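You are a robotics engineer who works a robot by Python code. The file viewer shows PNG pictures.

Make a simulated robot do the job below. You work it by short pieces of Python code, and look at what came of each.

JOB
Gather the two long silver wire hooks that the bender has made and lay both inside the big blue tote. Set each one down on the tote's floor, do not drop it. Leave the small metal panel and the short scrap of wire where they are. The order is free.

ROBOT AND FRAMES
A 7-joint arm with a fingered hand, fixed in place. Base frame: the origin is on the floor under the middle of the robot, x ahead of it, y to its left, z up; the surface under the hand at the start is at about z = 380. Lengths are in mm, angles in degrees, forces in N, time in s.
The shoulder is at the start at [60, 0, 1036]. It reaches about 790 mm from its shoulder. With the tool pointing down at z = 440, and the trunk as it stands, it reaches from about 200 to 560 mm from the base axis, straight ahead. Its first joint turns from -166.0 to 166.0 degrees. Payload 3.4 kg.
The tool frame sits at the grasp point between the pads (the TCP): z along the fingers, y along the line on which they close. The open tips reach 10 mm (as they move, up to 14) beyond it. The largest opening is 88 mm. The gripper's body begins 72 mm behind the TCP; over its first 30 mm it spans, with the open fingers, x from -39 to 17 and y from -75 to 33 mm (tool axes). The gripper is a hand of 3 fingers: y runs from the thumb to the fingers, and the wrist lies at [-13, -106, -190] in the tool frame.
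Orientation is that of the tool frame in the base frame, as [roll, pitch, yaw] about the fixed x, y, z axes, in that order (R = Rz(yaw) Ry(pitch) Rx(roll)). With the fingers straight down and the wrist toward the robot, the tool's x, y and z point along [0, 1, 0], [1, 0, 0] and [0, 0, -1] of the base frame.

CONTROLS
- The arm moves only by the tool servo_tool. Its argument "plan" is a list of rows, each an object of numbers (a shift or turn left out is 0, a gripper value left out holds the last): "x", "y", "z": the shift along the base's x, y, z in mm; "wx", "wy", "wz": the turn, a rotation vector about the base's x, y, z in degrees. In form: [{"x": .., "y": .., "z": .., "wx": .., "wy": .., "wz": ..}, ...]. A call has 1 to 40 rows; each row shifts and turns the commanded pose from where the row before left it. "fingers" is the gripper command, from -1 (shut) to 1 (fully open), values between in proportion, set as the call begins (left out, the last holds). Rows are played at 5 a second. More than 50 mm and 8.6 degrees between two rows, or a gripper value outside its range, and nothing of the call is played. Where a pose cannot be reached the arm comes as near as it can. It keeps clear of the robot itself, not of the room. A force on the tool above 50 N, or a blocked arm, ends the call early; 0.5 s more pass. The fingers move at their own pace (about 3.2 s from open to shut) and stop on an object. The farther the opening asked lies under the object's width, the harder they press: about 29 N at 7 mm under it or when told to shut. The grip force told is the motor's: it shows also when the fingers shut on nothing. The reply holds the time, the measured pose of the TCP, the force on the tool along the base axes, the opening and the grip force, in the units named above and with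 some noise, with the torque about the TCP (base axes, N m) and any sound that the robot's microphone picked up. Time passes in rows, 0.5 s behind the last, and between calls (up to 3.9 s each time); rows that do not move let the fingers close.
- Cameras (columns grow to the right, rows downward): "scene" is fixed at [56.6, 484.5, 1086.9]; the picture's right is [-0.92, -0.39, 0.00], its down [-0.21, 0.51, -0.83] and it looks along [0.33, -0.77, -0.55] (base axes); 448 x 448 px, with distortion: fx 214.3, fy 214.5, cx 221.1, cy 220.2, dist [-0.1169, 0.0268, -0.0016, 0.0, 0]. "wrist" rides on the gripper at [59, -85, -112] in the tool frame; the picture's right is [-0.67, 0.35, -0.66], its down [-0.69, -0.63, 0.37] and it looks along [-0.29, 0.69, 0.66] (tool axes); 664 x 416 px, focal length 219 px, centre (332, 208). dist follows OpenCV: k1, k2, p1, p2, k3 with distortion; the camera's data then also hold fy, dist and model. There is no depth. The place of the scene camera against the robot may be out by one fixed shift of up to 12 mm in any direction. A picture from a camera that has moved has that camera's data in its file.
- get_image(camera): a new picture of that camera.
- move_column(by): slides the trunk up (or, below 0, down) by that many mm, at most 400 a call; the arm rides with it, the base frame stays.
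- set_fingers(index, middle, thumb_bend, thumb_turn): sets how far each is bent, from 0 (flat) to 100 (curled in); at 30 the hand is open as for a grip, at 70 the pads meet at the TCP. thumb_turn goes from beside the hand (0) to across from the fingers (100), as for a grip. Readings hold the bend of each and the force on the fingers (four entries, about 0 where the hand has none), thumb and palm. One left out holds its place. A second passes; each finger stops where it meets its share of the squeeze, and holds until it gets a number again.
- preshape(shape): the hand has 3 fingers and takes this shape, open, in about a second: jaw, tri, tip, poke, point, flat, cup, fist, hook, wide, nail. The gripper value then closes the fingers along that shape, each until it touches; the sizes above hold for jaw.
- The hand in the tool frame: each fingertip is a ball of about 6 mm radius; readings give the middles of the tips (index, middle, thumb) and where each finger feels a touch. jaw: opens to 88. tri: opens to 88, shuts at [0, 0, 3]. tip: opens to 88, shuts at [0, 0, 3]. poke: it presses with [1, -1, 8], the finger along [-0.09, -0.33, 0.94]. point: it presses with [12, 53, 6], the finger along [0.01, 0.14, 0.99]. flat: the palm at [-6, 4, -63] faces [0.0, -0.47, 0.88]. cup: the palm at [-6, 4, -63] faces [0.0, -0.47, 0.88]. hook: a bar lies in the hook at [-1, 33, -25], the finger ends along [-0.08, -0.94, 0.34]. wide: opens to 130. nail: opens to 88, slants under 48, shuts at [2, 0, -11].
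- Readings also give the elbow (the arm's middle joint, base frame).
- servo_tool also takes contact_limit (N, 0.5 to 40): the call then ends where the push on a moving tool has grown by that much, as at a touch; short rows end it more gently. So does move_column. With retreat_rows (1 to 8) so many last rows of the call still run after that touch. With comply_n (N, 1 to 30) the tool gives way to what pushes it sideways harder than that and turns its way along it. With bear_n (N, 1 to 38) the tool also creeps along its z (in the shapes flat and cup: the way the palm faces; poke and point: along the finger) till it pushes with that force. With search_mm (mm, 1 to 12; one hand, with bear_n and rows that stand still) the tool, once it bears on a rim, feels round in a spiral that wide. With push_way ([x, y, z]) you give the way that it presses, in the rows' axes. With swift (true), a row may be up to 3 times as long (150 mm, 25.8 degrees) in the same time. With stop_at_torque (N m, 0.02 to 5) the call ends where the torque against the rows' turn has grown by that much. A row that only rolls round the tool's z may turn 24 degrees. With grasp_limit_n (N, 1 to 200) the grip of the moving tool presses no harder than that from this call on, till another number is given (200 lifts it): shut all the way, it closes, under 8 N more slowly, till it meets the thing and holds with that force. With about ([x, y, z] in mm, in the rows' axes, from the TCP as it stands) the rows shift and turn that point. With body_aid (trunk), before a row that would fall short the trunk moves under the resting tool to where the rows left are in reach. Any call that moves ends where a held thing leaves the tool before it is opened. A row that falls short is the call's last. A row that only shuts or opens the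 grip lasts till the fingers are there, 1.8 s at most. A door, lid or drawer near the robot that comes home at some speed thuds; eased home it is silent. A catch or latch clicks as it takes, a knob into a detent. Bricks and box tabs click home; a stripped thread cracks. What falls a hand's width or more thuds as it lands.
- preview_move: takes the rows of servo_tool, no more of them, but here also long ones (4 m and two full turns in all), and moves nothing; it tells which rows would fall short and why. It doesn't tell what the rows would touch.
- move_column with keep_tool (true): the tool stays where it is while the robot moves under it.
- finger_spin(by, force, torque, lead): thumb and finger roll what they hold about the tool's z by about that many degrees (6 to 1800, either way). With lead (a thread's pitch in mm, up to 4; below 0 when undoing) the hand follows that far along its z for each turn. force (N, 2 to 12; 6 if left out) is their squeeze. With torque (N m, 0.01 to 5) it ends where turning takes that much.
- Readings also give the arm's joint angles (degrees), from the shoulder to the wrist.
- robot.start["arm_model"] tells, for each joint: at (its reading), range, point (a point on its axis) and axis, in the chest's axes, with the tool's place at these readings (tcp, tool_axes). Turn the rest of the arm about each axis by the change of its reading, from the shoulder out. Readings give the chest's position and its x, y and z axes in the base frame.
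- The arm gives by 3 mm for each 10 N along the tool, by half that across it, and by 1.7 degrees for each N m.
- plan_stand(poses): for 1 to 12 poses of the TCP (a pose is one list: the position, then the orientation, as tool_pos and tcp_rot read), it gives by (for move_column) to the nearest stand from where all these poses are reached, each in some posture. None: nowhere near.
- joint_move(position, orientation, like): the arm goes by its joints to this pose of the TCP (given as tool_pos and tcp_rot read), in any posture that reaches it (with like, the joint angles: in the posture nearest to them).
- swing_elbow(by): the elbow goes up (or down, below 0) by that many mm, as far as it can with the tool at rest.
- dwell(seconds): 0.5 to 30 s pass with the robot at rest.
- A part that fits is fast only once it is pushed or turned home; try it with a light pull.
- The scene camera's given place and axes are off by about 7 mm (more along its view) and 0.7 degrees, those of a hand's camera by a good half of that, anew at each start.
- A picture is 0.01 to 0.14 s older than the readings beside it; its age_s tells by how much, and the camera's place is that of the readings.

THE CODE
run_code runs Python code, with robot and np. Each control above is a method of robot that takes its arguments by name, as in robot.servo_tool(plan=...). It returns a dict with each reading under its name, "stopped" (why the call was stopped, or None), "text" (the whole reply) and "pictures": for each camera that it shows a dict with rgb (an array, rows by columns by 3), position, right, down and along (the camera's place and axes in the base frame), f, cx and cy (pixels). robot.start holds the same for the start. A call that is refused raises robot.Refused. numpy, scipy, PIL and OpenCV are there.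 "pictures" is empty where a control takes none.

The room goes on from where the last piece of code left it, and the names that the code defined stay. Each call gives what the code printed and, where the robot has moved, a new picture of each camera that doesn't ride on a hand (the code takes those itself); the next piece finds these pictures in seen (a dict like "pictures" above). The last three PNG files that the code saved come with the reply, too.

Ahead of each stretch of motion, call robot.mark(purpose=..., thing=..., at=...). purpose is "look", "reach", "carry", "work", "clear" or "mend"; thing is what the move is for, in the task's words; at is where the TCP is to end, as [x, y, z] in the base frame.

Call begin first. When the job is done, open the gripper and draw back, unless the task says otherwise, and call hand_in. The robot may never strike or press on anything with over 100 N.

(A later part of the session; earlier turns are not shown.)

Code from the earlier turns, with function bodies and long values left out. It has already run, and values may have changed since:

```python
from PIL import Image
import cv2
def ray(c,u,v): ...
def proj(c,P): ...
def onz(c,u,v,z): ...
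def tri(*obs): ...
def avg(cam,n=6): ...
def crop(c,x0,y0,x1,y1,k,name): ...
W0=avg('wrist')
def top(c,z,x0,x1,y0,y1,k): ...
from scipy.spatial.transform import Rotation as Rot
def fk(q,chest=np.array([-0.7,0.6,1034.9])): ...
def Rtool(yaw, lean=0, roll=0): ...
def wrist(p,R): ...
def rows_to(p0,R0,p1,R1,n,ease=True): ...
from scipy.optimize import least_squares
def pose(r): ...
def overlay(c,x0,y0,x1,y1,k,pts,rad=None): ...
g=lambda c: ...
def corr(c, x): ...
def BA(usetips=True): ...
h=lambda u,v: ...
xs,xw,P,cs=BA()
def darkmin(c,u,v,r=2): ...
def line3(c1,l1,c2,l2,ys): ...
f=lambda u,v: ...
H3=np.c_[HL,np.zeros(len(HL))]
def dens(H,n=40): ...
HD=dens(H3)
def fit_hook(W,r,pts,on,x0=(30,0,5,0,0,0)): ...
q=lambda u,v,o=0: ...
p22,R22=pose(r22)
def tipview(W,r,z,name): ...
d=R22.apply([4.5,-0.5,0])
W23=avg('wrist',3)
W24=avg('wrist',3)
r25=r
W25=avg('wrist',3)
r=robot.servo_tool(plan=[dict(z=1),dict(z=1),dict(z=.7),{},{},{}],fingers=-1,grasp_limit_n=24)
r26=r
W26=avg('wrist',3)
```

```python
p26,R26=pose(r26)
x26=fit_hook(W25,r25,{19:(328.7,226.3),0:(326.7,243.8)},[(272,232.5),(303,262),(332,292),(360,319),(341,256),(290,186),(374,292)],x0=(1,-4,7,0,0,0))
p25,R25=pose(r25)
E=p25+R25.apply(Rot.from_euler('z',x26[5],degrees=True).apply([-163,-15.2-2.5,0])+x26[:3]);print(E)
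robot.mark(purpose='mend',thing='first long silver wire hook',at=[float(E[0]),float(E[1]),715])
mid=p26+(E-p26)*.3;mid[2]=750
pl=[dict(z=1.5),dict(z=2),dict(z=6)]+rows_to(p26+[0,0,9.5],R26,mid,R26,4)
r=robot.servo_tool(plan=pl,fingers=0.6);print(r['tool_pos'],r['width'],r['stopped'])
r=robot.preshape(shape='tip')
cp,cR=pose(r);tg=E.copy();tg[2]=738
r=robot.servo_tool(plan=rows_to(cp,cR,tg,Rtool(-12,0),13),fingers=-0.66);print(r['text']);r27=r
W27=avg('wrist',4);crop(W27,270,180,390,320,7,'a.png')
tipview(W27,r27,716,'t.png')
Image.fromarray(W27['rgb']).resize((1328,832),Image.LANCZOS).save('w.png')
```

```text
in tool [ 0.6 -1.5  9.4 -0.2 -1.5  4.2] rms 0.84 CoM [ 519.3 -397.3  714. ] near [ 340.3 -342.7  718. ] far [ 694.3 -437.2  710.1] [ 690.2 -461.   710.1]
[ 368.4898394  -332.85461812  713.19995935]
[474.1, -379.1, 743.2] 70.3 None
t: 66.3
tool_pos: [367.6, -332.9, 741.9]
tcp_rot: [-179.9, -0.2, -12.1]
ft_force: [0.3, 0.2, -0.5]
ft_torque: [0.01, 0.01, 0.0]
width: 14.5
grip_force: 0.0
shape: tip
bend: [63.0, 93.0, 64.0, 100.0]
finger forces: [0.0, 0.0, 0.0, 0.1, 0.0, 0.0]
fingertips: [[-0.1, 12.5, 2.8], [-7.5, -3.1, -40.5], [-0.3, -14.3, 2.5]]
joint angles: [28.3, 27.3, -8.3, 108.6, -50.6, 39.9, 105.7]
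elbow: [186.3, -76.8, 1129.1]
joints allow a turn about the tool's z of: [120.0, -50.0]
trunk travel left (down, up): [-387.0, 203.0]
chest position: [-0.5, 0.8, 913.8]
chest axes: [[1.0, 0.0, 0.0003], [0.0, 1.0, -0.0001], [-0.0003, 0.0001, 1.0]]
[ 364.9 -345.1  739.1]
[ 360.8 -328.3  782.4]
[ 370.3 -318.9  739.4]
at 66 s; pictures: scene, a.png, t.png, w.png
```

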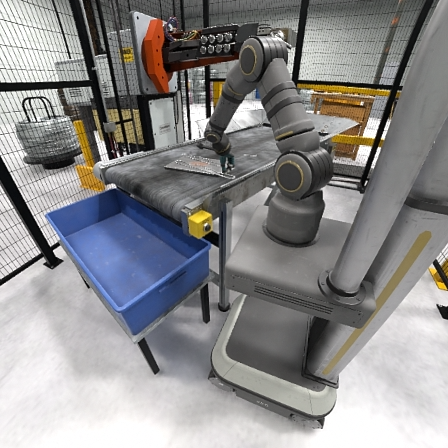

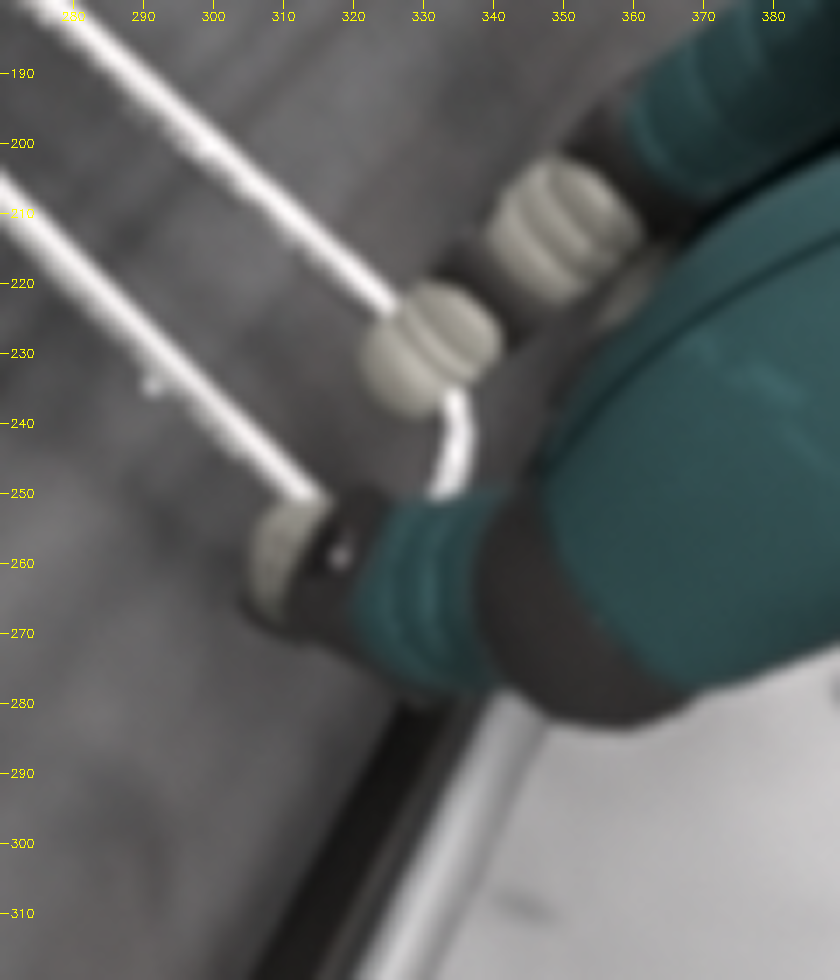

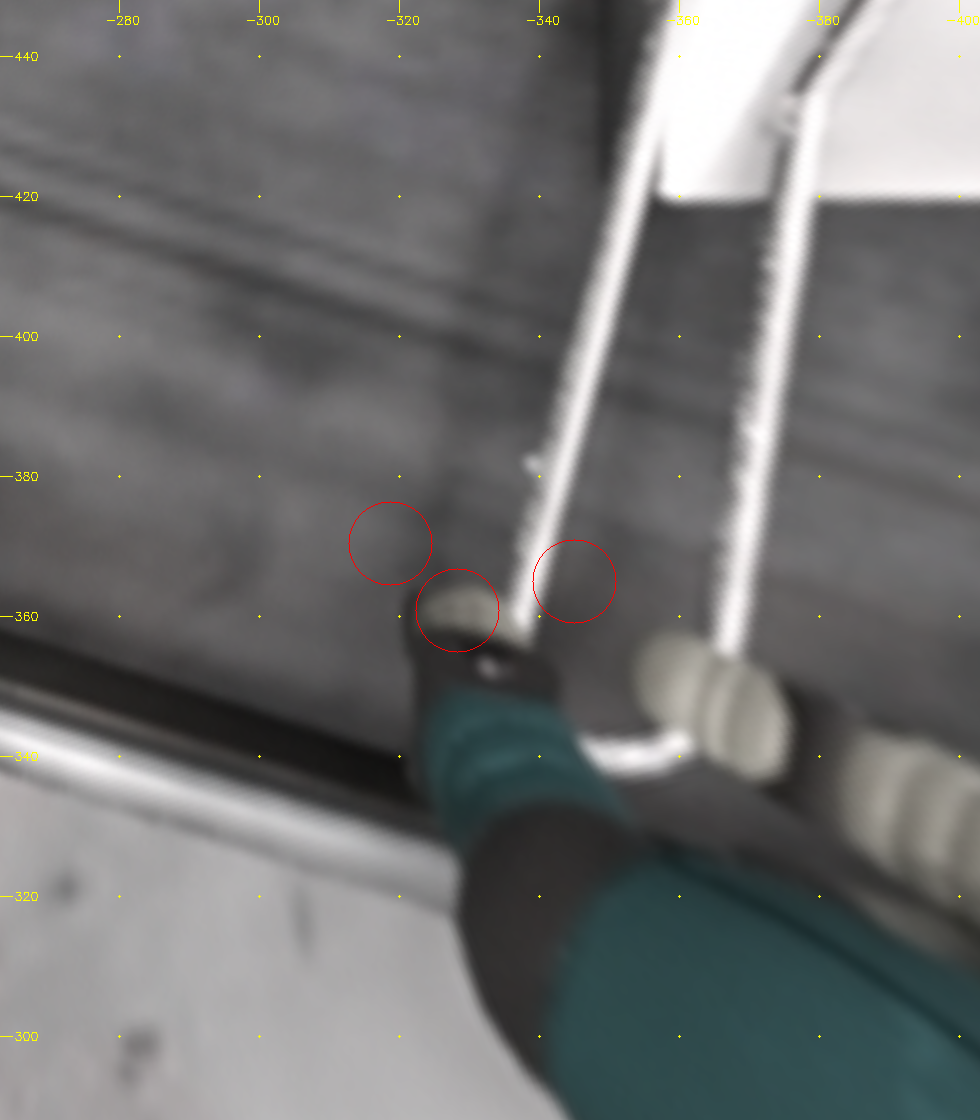

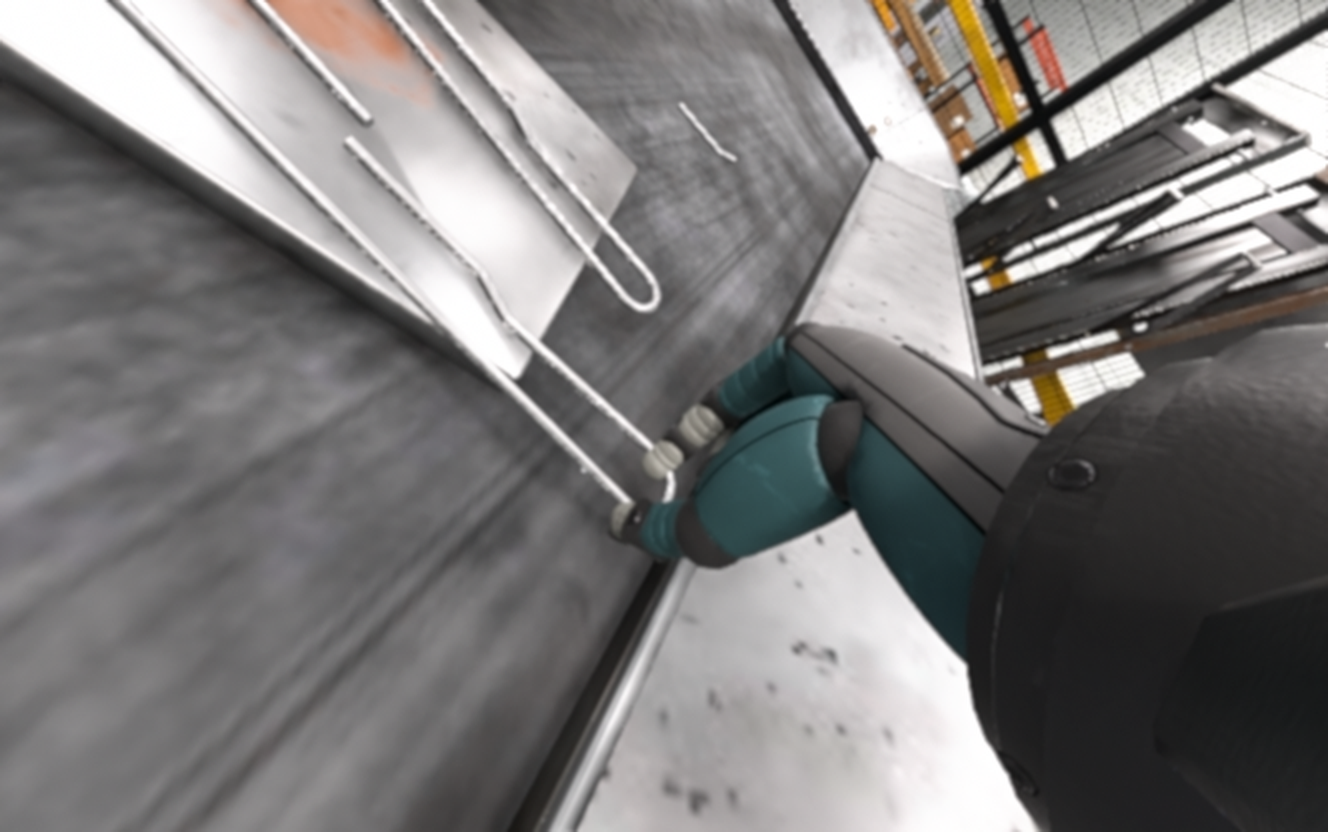

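```python
p27,R27=pose(r27)
d=R27.apply([-4,3.9,0])
pl=[dict(x=float(d[0]*.6),y=float(d[1]*.6),z=-4),dict(x=float(d[0]*.4),y=float(d[1]*.4),z=-4.5),dict(z=-5),dict(z=-5),dict(z=-4),dict(z=-3),dict(z=-2)]+[dict(z=-1.5)]*6
r=robot.servo_tool(plan=pl,contact_limit=2.5);print(r['text']);r28=r
W28=avg('wrist',4);crop(W28,270,180,390,320,7,'a.png')
Image.fromarray(W28['rgb']).resize((1328,832),Image.LANCZOS).save('w.png')
```

```text
t: 69.4
tool_pos: [364.1, -336.1, 710.1]
tcp_rot: [-179.9, -0.2, -12.1]
ft_force: [0.0, 1.4, 1.1]
ft_torque: [0.02, 0.01, -0.01]
width: 15.0
grip_force: 0.0
shape: tip
bend: [63.0, 93.0, 64.0, 100.0]
finger forces: [0.0, 0.0, 0.0, 0.0, 1.0, 0.1]
fingertips: [[-0.1, 12.5, 2.8], [-7.5, -3.1, -40.5], [-0.3, -14.2, 2.6]]
touch: [-, -, [3.3, -17.6, 10.0]]
joint angles: [28.9, 31.6, -8.4, 109.4, -55.0, 36.3, 111.4]
elbow: [200.5, -85.1, 1118.1]
joints allow a turn about the tool's z of: [120.0, -40.0]
trunk travel left (down, up): [-387.0, 203.0]
chest position: [-0.5, 0.8, 913.7]
chest axes: [[1.0, 0.0, 0.0004], [0.0, 1.0, -0.0002], [-0.0004, 0.0002, 1.0]]
stopped in row 13: the force on the tool changed by as much as was asked; the commanded pose now lies on the row's line, as far along as the tool got
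at 69 s; pictures: scene, a.png, w.png
```

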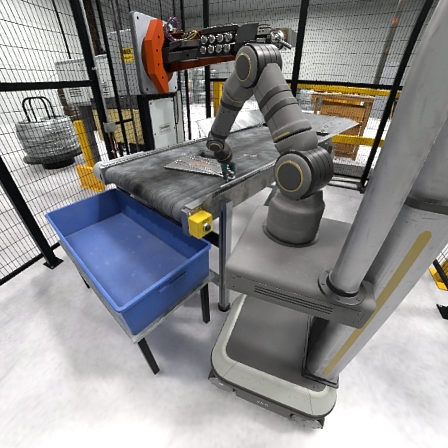

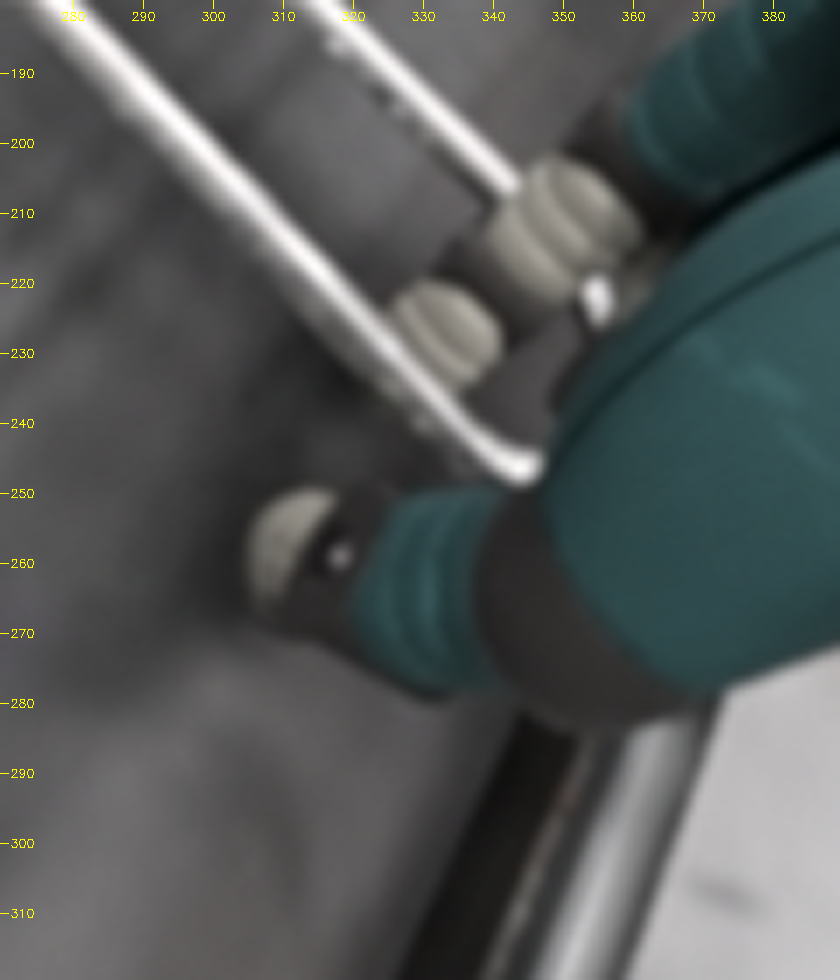

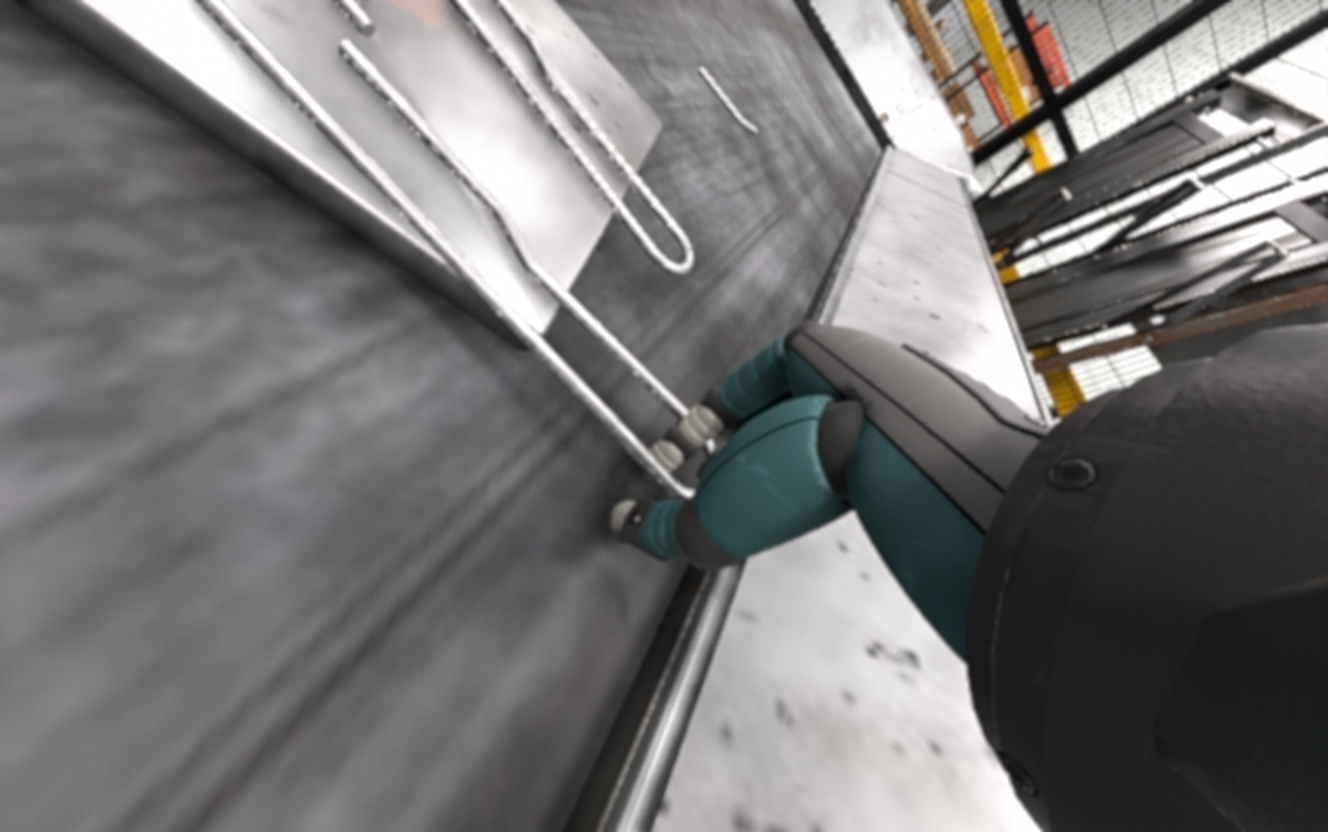

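```python
r=robot.servo_tool(plan=[dict(z=1),{},{},{}],fingers=-1,grasp_limit_n=18);print(r['text']);r29=r
W29=avg('wrist',4);crop(W29,270,180,390,320,7,'a.png')
p29,R29=pose(r29)
# geometry of tote, conveyor end and guide plate from the earlier pictures
cS=cs['S'];c0=cs['W0']
print('rim',[onz(cS,*q_,548).round().tolist() for q_ in [(119,306.3),(48,214.8),(115,189),(207,244)]])
print('floor',[onz(c0,*q_,383).round().tolist() for q_ in [(112,225),(311,157.5),(348,221),(244,317)]],onz(cS,121,212,383).round())
print('yellow',tri((cS,188.2,218.3),(c0,224.5,332.5)),tri((cS,196.5,225),(c0,208,365)),'plate',tri((cS,180.8,208.5),(c0,260,315.5)),tri((cS,184,204.7),(c0,270,325.5)))
print('belt front in W0',[onz(c0,*q_,655).round().tolist() for q_ in [(262,313),(300,280),(345,232)]])
crop(W0,230,300,400,416,7,'b.png')
Image.fromarray(top(c0,700,250,900,-500,350,1.2)).save('t.png')
```

```text
t: 70.8
tool_pos: [364.8, -336.3, 710.0]
tcp_rot: [180.0, -0.2, -12.2]
ft_force: [0.5, -0.3, 0.3]
mean force: [0.16, 0.28, 0.89]
ft_torque: [-0.01, -0.03, -0.04]
width: 0.1
grip_force: 18.1
shape: tip
bend: [71.0, 96.0, 70.0, 100.0]
finger forces: [3.1, 0.1, 0.0, 0.0, 0.1, 0.0]
fingertips: [[2.1, 1.2, 1.7], [-7.2, -2.7, -44.5], [-4.0, -1.9, 0.4]]
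touch: [[2.7, 4.5, -9.6], -, -]
joint angles: [28.9, 31.7, -8.4, 109.2, -54.9, 36.4, 111.5]
elbow: [203.6, -83.8, 1119.9]
joints allow a turn about the tool's z of: [120.0, -40.0]
trunk travel left (down, up): [-387.0, 203.0]
chest position: [-0.4, 0.7, 913.8]
chest axes: [[1.0, 0.0, 0.0002], [0.0, 1.0, 0.0], [-0.0002, 0.0, 1.0]]
rim [[455.0, 275.0, 548.0], [1161.0, 48.0, 548.0], [1050.0, -301.0, 548.0], [342.0, -77.0, 548.0]]
floor [[473.0, 269.0, 383.0], [1180.0, 34.0, 383.0], [1058.0, -302.0, 383.0], [474.0, -121.0, 383.0]] [1062. -306.  383.]
yellow (array([374. ,  -6.6, 701. ]), [3.7, 3.7]) (array([342.1, -15.3, 679.4]), [3.1, 3.1]) plate (array([415.2, -33.4, 713.8]), [2.1, 2.1]) (array([412. , -52.9, 719. ]), [0.6, 0.6])
belt front in W0 [[437.0, -56.0, 655.0], [531.0, -92.0, 655.0], [727.0, -146.0, 655.0]]
at 71 s; pictures: scene, a.png, b.png, t.png
```

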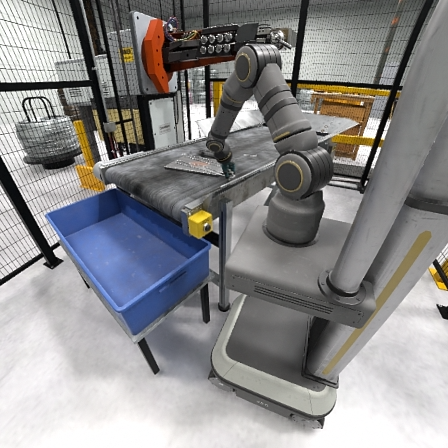

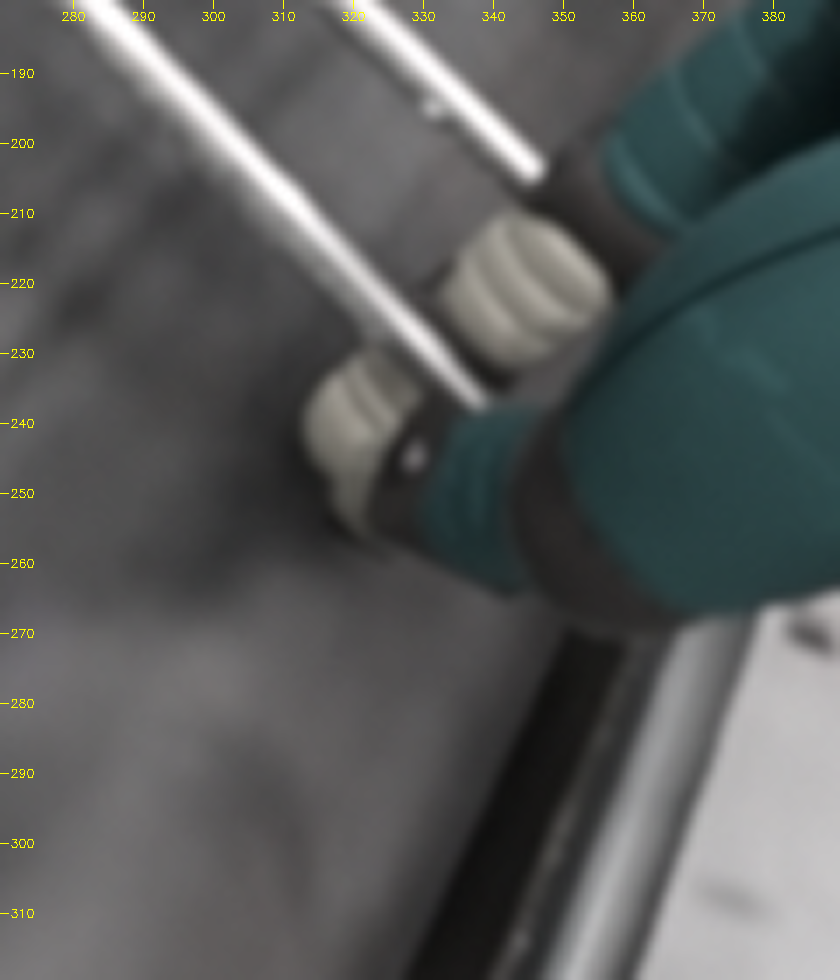

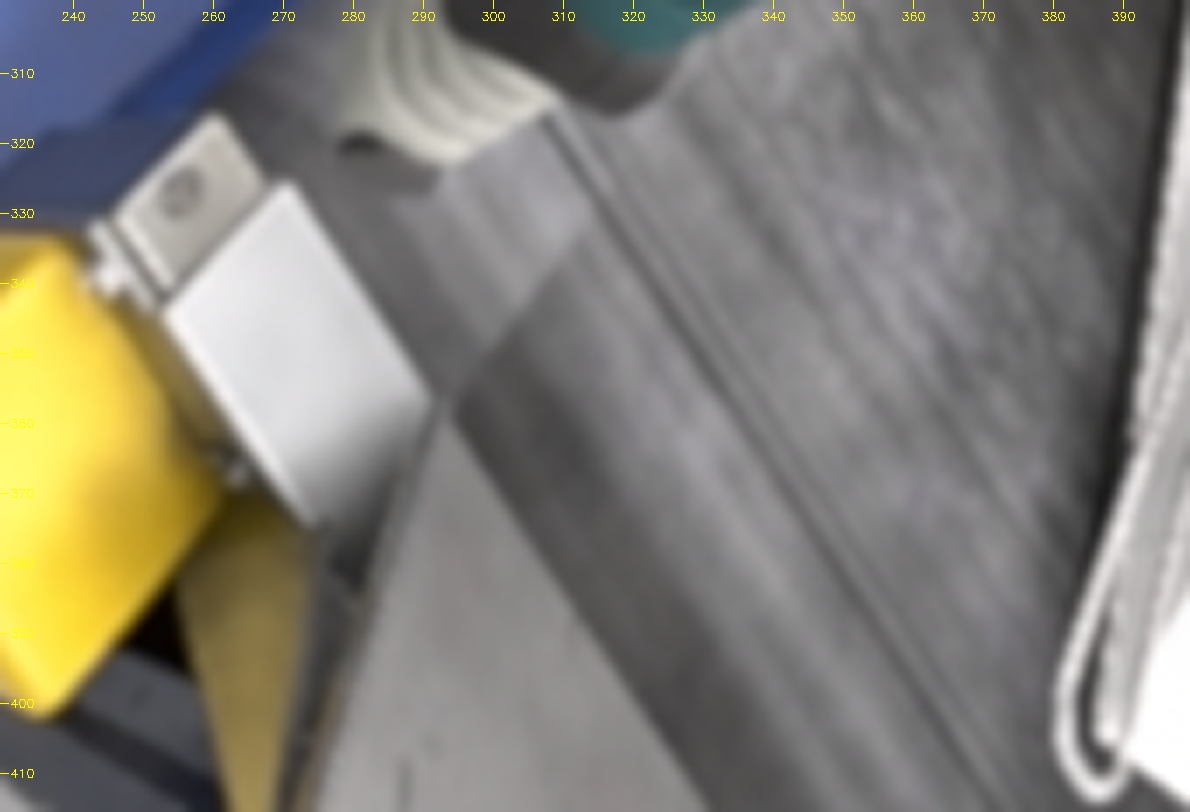

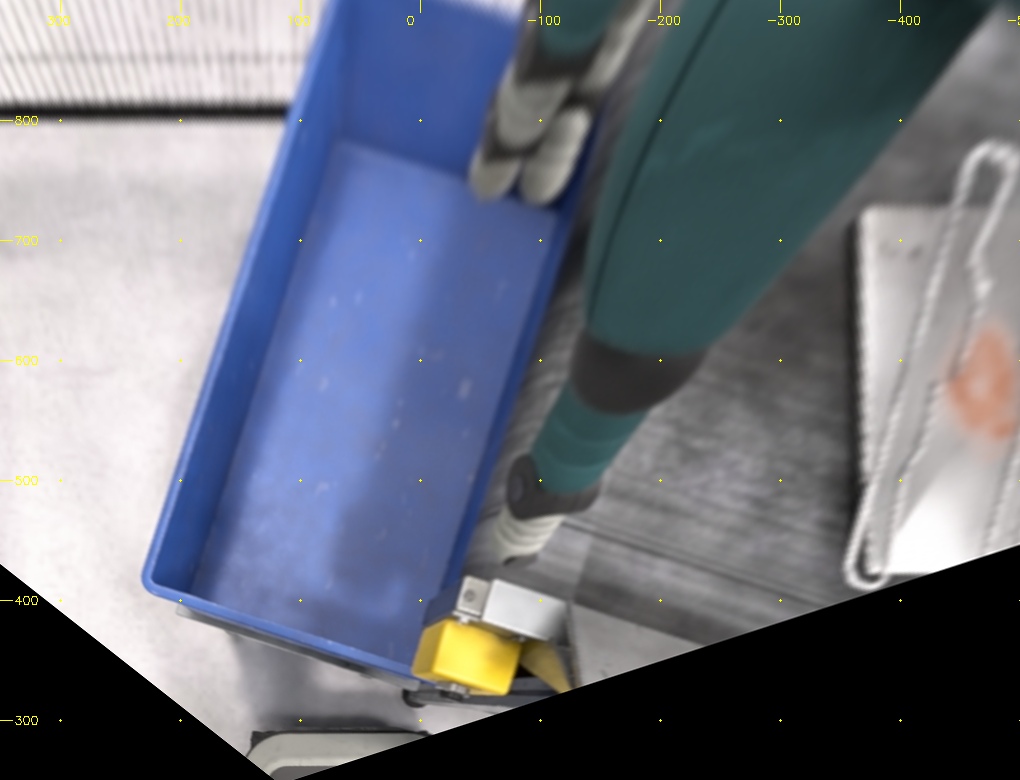

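```python
sm=lambda t:(lambda s:3*s*s-2*s**3)(np.clip(t,0,1))
def udir(a): return np.array([np.cos(np.radians(a)),np.sin(np.radians(a)),0])
def Rtilt(yaw,tilt,az):   # fingers swung toward azimuth az
    return Rot.from_rotvec(udir(az-90)*np.radians(tilt))*Rtool(yaw)
print(Rtilt(73,30,-17).apply([0,0,1]))
def rows_from(p,R,poses):
    out=[]
    for p1,R1 in poses:
        out.append(dict(zip(['x','y','z','wx','wy','wz'],map(float,np.r_[p1-p,np.degrees((R1*R.inv()).as_rotvec())]))));p,R=p1,R1
    return out
poses=[]
N=22
for i in range(1,N+1):
    t=i/N;t=.35*t+.65*sm(t);th=np.radians(58*t)
    poses.append((p29+udir(-15)*355*(1-np.cos(th))+[0,0,360*np.sin(th)],Rtilt(-12.2+85*sm((t-.2)/.85)/sm(.8/.85),20*sm((t-.3)/.7),-15)))
pl=rows_from(p29,R29,poses);print(poses[-1][0],max(np.linalg.norm([q['wx'],q['wy'],q['wz']]) for q in pl))
pv=robot.preview_move(plan=pl)['text'];print(pv)
if 'every row' in pv:
    robot.mark(purpose='carry',thing='first long silver wire hook',at=[600,110,392])
    r=robot.servo_tool(plan=pl[:9]);print(r['text']);r30=r
    W30=avg('wrist',3);Image.fromarray(W30['rgb']).resize((1328,832),Image.LANCZOS).save('w.png')
    crop(avg('scene',3),150,60,290,200,7,'a.png')
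```

```text
[ 0.47815238 -0.14618585 -0.8660254 ]
[ 525.99240871 -379.49137574 1015.29731462] 9.252448528276416
every row is in reach
fingertips at the last pose, as now bent (base frame): [[527.0, -378.0, 1014.0], [506.0, -381.0, 1056.0], [522.0, -383.0, 1014.0]]
t: 73.2
tool_pos: [387.7, -342.2, 844.4]
tcp_rot: [179.9, -0.6, -2.0]
ft_force: [0.5, -0.5, -1.1]
ft_torque: [-0.03, 0.01, -0.03]
width: 0.1
grip_force: 17.8
shape: tip
bend: [72.0, 100.0, 70.0, 100.0]
finger forces: [4.8, 0.0, 0.0, 0.1, 2.0, 0.0]
fingertips: [[1.5, 0.0, 1.3], [-7.4, -1.7, -48.4], [-5.1, 0.2, -0.5]]
touch: [[2.6, 3.1, -10.6], -, [-3.6, -3.2, -19.4]]
joint angles: [33.5, 16.4, -3.4, 102.5, -41.8, 45.9, 81.4]
elbow: [148.2, -60.4, 1154.4]
joints allow a turn about the tool's z of: [90.0, -30.0]
trunk travel left (down, up): [-387.0, 203.0]
chest position: [-0.5, 0.8, 913.8]
chest axes: [[1.0, 0.0, 0.0003], [0.0, 1.0, -0.0001], [-0.0003, 0.0001, 1.0]]
at 73 s; pictures: scene, w.png, a.png
```

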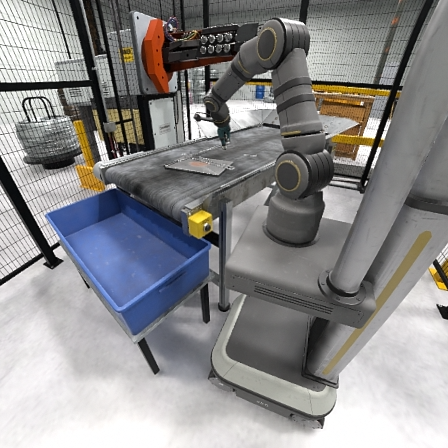

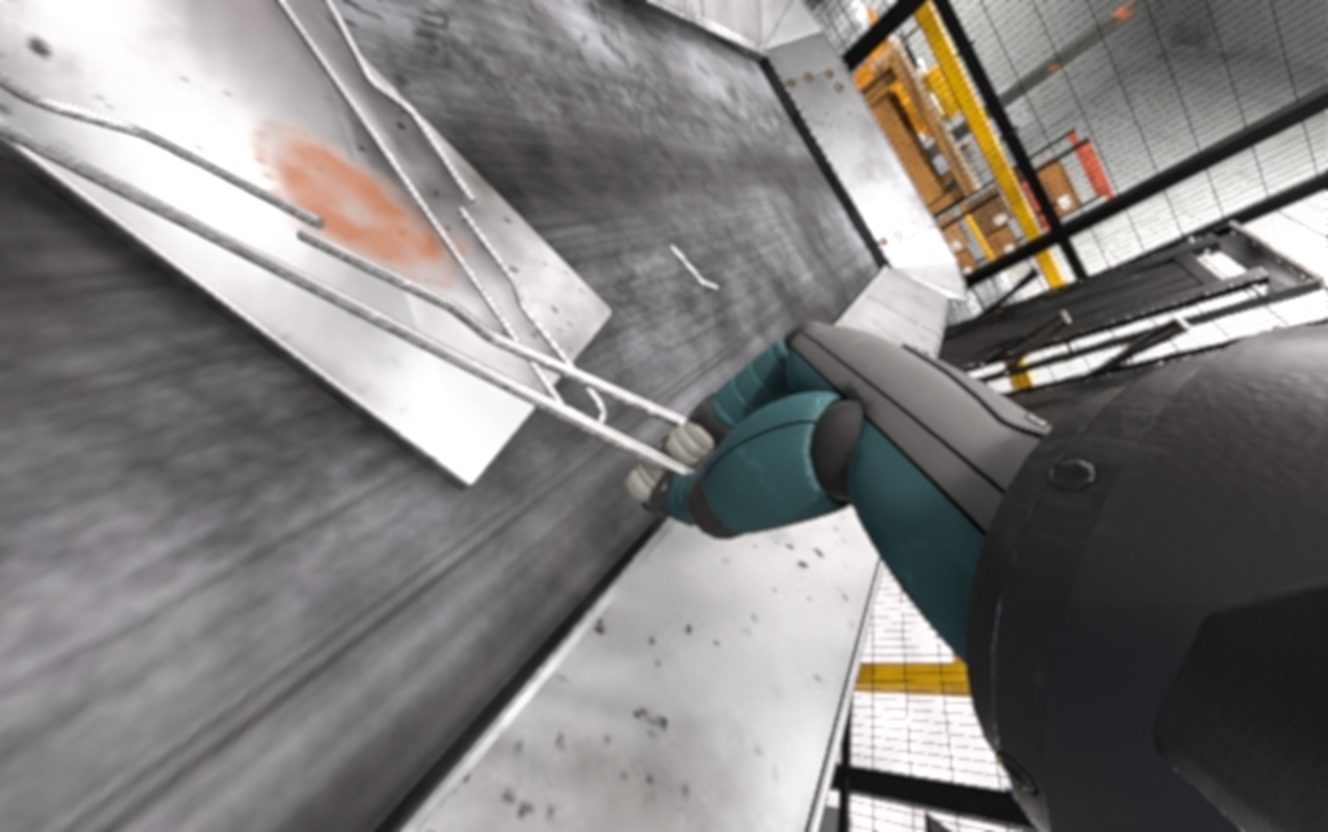

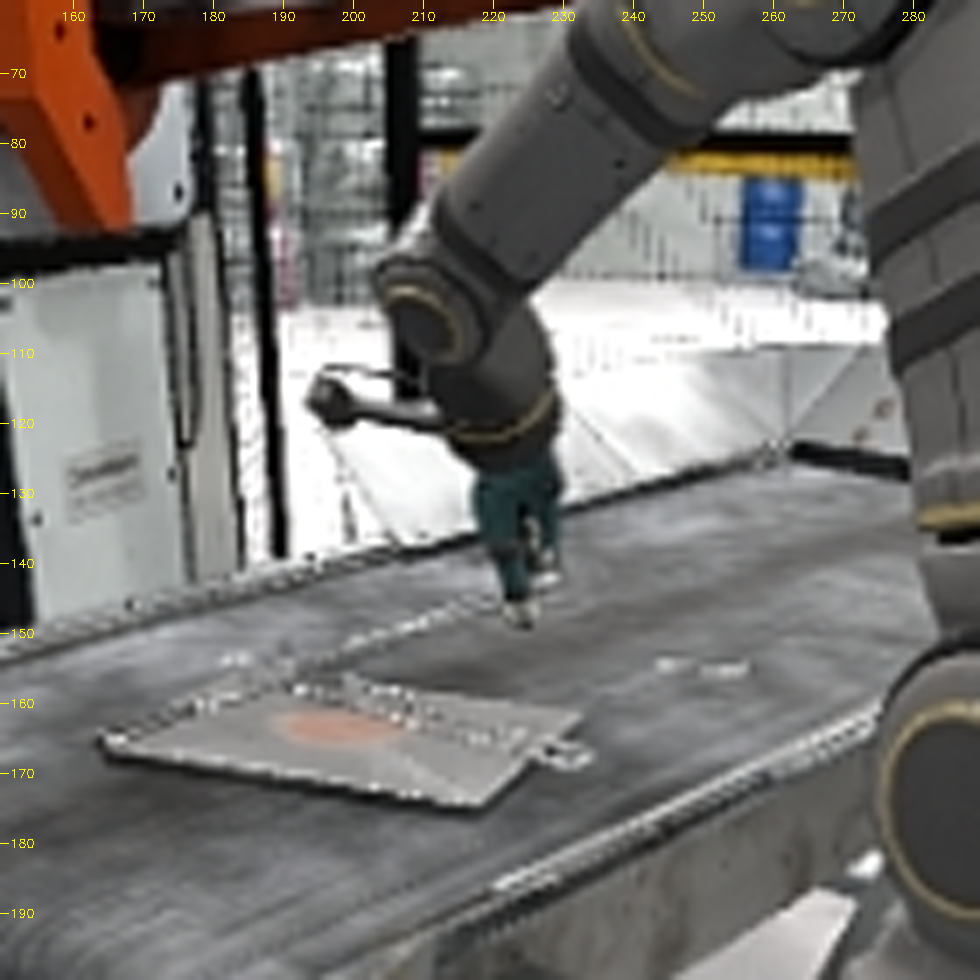

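```python
p30,R30=pose(r30)
poses=[];N=15;th0=np.radians(22.5)
for i in range(1,N+1):
    t=i/N;t=.5*t+.5*sm(t);th=th0+(np.radians(62)-th0)*t
    poses.append((p30+udir(-8)*290*(np.cos(th0)-np.cos(th))+[0,0,365*(np.sin(th)-np.sin(th0))],Rtilt(-2+25*sm((t-.45)/.55),18*sm((t-.1)/.9),-25)))
pl=rows_from(p30,R30,poses);print(poses[-1][0],max(np.linalg.norm([q['wx'],q['wy'],q['wz']]) for q in pl))
pv=robot.preview_move(plan=pl)['text'];print(pv)
if 'every row' in pv:
    r=robot.servo_tool(plan=pl);print(r['text']);r31=r
    W31=avg('wrist',3);Image.fromarray(W31['rgb']).resize((1328,832),Image.LANCZOS).save('w.png')
    S31=avg('scene',3);crop(S31,140,50,280,190,7,'a.png')
```

```text
[ 518.19585375 -360.53999621 1026.99641858] 5.5919622633726656
every row is in reach
fingertips at the last pose, as now bent (base frame): [[522.0, -361.0, 1027.0], [499.0, -356.0, 1073.0], [515.0, -364.0, 1028.0]]
t: 76.8
tool_pos: [519.0, -360.9, 1028.4]
tcp_rot: [166.3, -12.2, 24.2]
ft_force: [-0.6, -0.3, -1.2]
ft_torque: [-0.06, 0.07, -0.01]
width: 0.1
grip_force: 18.3
shape: tip
bend: [75.0, 100.0, 72.0, 100.0]
finger forces: [0.0, 7.4, 0.0, 0.0, 11.3, 0.0]
fingertips: [[3.4, -7.8, -1.0], [-7.5, -1.3, -49.5], [-5.0, 5.6, -1.7]]
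touch: [-, [-9.0, 4.9, -26.1], [-1.5, -3.4, -21.3]]
joint angles: [37.0, 20.2, 3.5, 69.8, -26.8, 43.4, 48.9]
elbow: [158.9, -69.7, 1145.5]
joints allow a turn about the tool's z of: [40.0, -90.0]
trunk travel left (down, up): [-387.0, 203.0]
chest position: [-0.4, 0.7, 913.8]
chest axes: [[1.0, 0.0, 0.0002], [0.0, 1.0, 0.0], [-0.0002, 0.0, 1.0]]
at 77 s; pictures: scene, w.png, a.png
```

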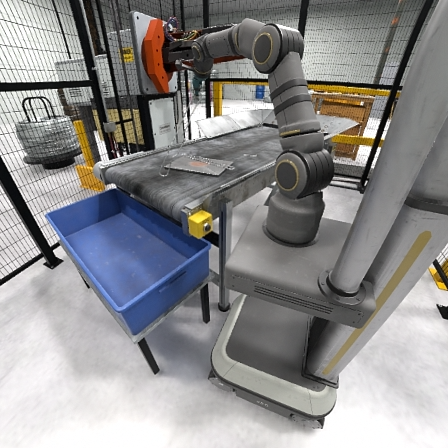

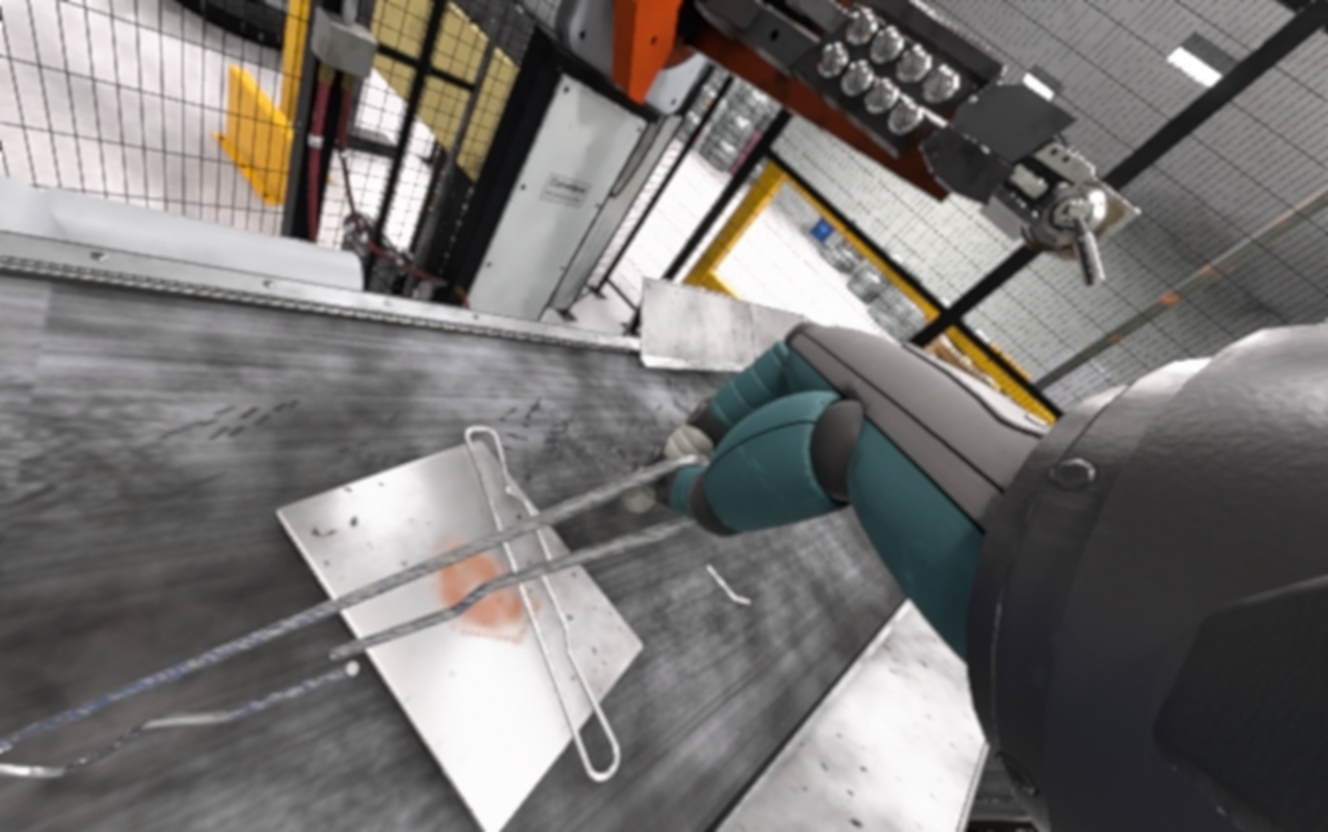

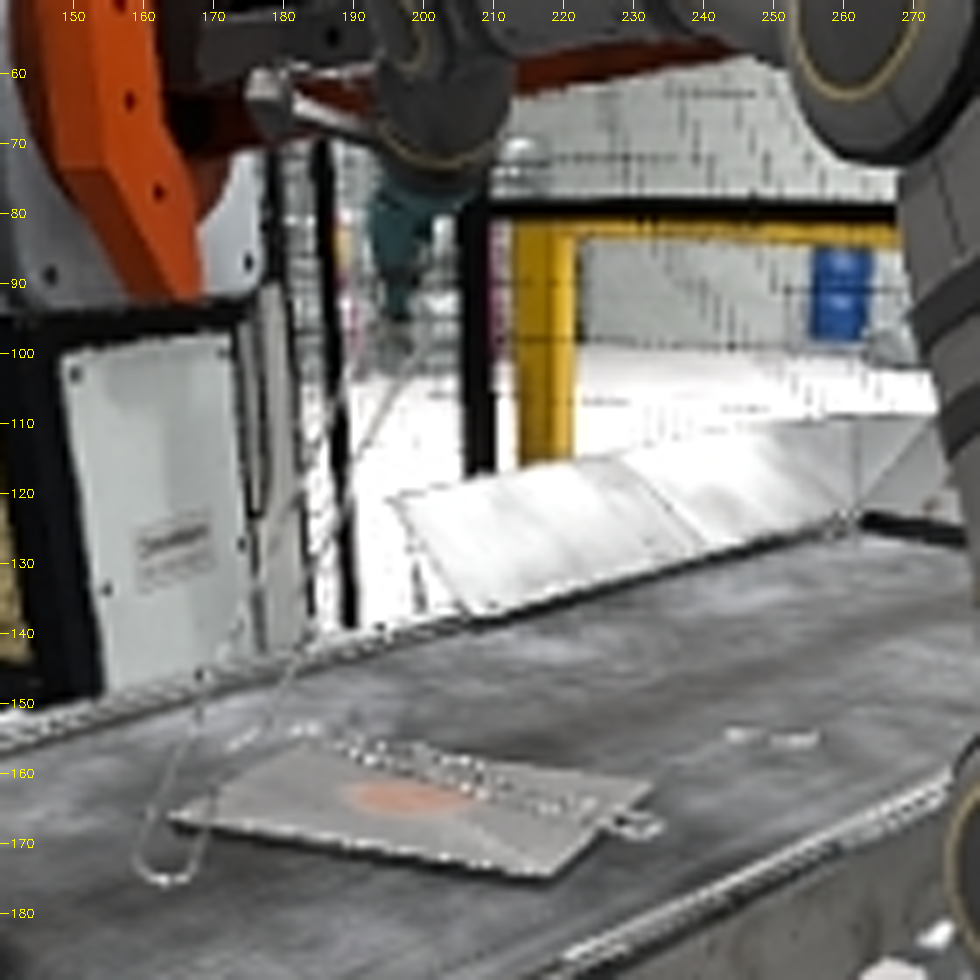

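```python
p31,R31=pose(r31)
def fit_world(views,x0,prior=None):
    def T(x,H): return Rot.from_rotvec(np.radians(x[3:])).apply(H)+x[:3]
    def res(x):
        o=[]
        for c,pts,on in views:
            for i,q in pts.items(): o+=list((proj(c,T(x,H3[i]))-q)*(1 if i in (0,19) else .5))
            uv=proj(c,T(x,HD))
            for q in on:
                j=np.linalg.norm(uv-q,axis=1).argmin();j=min(max(j,2),len(uv)-3);t=uv[j+2]-uv[j-2];t/=np.linalg.norm(t);e=uv[j]-q;o.append(e[0]*t[1]-e[1]*t[0])
        if prior is not None:o+=list((T(x,H3[6])-prior)/8)
        return np.array(o)
    s=least_squares(res,np.array(x0,float));A=Rot.from_rotvec(np.radians(s.x[3:])).as_matrix()
    print('rms',np.sqrt(np.mean(s.fun**2)).round(2),'near',T(s.x,H3[6]).round(1),'far',T(s.x,H3[13]).round(1),'lowest',T(s.x,HD)[:,2].min().round(1),'u',A[:,0].round(2),'v',A[:,1].round(2))
    return s.x,T(s.x,H3)
def init(apex,u,v):
    u=np.array(u,float);u/=np.linalg.norm(u);v=np.array(v,float);v-=u*(u@v);v/=np.linalg.norm(v)
    return np.r_[apex+187*u,np.degrees(Rot.from_matrix(np.c_[u,v,np.cross(u,v)]).as_rotvec())]
ap=p31+R31.apply([-4,0,-24]);c31=corr(W31,xw)
x31,HW=fit_world([(c31,{0:h(332,657),19:h(354,668),18:h(228,717),17:h(150,724),2:h(497,582)},[h(0,747),h(300,620),h(640,478),h(670,528),h(560,562)]),(cS,{13:(163,175.5)},[(166,155),(184,113),(191,115),(197,104)])],init(ap,[.3,.3,-.9],[-1,0,0]),ap)
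print(R31.inv().apply(HW[[3,4,5,6,7,8,9]]-p31).round(0).tolist())
print('bender head',tri((cS,830/3,120/3),(c31,*h(1085,207))),'orange tip',tri((cS,167.5,92),(c31,*h(640,102))))
```

```text
rms 0.74 near [ 501.2 -368.4 1052.3] far [ 619.9 -217.   734.2] lowest 732.0 u [ 0.32  0.41 -0.85] v [-0.65 -0.56 -0.52]
[[-24.0, 2.0, -9.0], [-25.0, 5.0, -15.0], [-21.0, 6.0, -22.0], [-14.0, 6.0, -27.0], [-6.0, 4.0, -28.0], [1.0, -0.0, -25.0], [4.0, -4.0, -19.0]]
bender head (array([  420.2, -1415.3,  1370.9]), [13.1, 13.1]) orange tip (array([ 1392.5, -1415.8,   994. ]), [0.2, 0.2])
at 77 s; pictures: none, as the robot has not moved
```

```python
from scipy.interpolate import PchipInterpolator as PI
HT=R31.inv().apply(HW-p31)
def path(way,N):
    way=np.array(way,float);s=np.r_[0,np.cumsum(np.linalg.norm(np.diff(way,axis=0),axis=1))];f=PI(s/s[-1],way)
    t=np.arange(1,N+1)/N;t=.4*t+.6*sm(t);return t,f(t)
t,Pp=path([p31,[505,-290,1045],[488,-150,1045],[492,-40,1000],[503,12,900],[508,22,750]],30)
poses=[(P_,Rot.from_euler('z',-54*sm(t_/.8),degrees=True)*R31) for t_,P_ in zip(t,Pp)]
O=np.array([402,100,0]);ta=udir(-17.8);tb=udir(72.2)
tote=lambda P:np.round([(P-O)@ta,(P-O)@tb,P[2]]).tolist()
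for P_,R_ in poses[2::3]:print(tote(P_),'end',tote(P_+R_.apply(HT[13])),'wrist',tote(wrist(P_,R_)),np.linalg.norm(wrist(P_,R_)-[60,0,914]).round())
pl=rows_from(p31,R31,poses)
pv=robot.preview_move(plan=pl)['text'];print(pv)
```

```text
[236.0, -375.0, 1039.0] end [290.0, -207.0, 744.0] wrist [103.0, -294.0, 1192.0] 495.0
[212.0, -330.0, 1045.0] end [278.0, -167.0, 751.0] wrist [86.0, -241.0, 1198.0] 477.0
[183.0, -272.0, 1045.0] end [270.0, -120.0, 751.0] wrist [70.0, -166.0, 1198.0] 464.0
[156.0, -206.0, 1045.0] end [272.0, -74.0, 751.0] wrist [67.0, -79.0, 1198.0] 475.0
[135.0, -132.0, 1019.0] end [278.0, -29.0, 725.0] wrist [76.0, 11.0, 1172.0] 499.0
[124.0, -81.0, 969.0] end [283.0, -6.0, 675.0] wrist [93.0, 71.0, 1123.0] 517.0
[123.0, -53.0, 899.0] end [289.0, 5.0, 605.0] wrist [107.0, 101.0, 1052.0] 521.0
[124.0, -46.0, 837.0] end [290.0, 11.0, 543.0] wrist [109.0, 109.0, 990.0] 514.0
[125.0, -43.0, 786.0] end [291.0, 14.0, 491.0] wrist [110.0, 112.0, 939.0] 512.0
[125.0, -42.0, 750.0] end [291.0, 15.0, 456.0] wrist [110.0, 113.0, 903.0] 512.0
every row is in reach
fingertips at the last pose, as now bent (base frame): [[514.0, 26.0, 750.0], [500.0, 41.0, 796.0], [501.0, 21.0, 752.0]]
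at 77 s; pictures: scene
```

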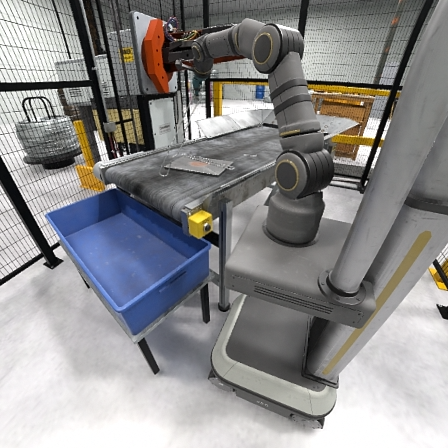

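```python
robot.mark(purpose='carry',thing='first long silver wire hook',at=[515,25,393])
r=robot.servo_tool(plan=pl);print(r['text']);r32=r;p32,R32=pose(r)
W32=avg('wrist',3);S32=avg('scene',3)
def draw(c,box,k,HWs,name):
    x0,y0,x1,y1=box;im=cv2.resize(c['rgb'][y0:y1,x0:x1],None,fx=k,fy=k,interpolation=cv2.INTER_CUBIC)
    for uv in proj(c,HWs): cv2.circle(im,(int((uv[0]-x0+.5)*k),int((uv[1]-y0+.5)*k)),2,(255,0,0),-1)
    Image.fromarray(im).save(name)
draw(corr(W32,xw),(0,0,664,416),2,p32+R32.apply(HT),'w.png')
draw(corr(S32,xs),(40,90,260,330),5,p32+R32.apply(HT),'a.png')
```

```text
t: 84.0
tool_pos: [508.5, 21.2, 750.8]
tcp_rot: [166.1, -12.0, -29.6]
ft_force: [-0.5, 0.5, -1.5]
ft_torque: [-0.03, 0.09, 0.02]
width: 0.1
grip_force: 18.1
shape: tip
bend: [75.0, 100.0, 72.0, 100.0]
finger forces: [11.4, 7.8, 0.0, 0.1, 14.2, 0.0]
fingertips: [[3.8, -7.8, -1.6], [-7.5, -1.3, -49.5], [-5.0, 5.6, -1.7]]
touch: [[3.6, 0.4, -18.2], [-8.7, 5.1, -26.8], [-0.9, -3.4, -22.2]]
joint angles: [-14.3, 54.3, 8.9, 68.0, -43.2, 98.1, 157.1]
elbow: [285.1, 62.4, 1036.9]
joints allow a turn about the tool's z of: [50.0, -130.0]
trunk travel left (down, up): [-387.0, 203.0]
chest position: [-0.2, 0.9, 913.5]
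chest axes: [[1.0, 0.0, -0.0002], [0.0, 1.0, -0.0008], [0.0002, 0.0008, 1.0]]
at 84 s; pictures: scene, w.png, a.png
```

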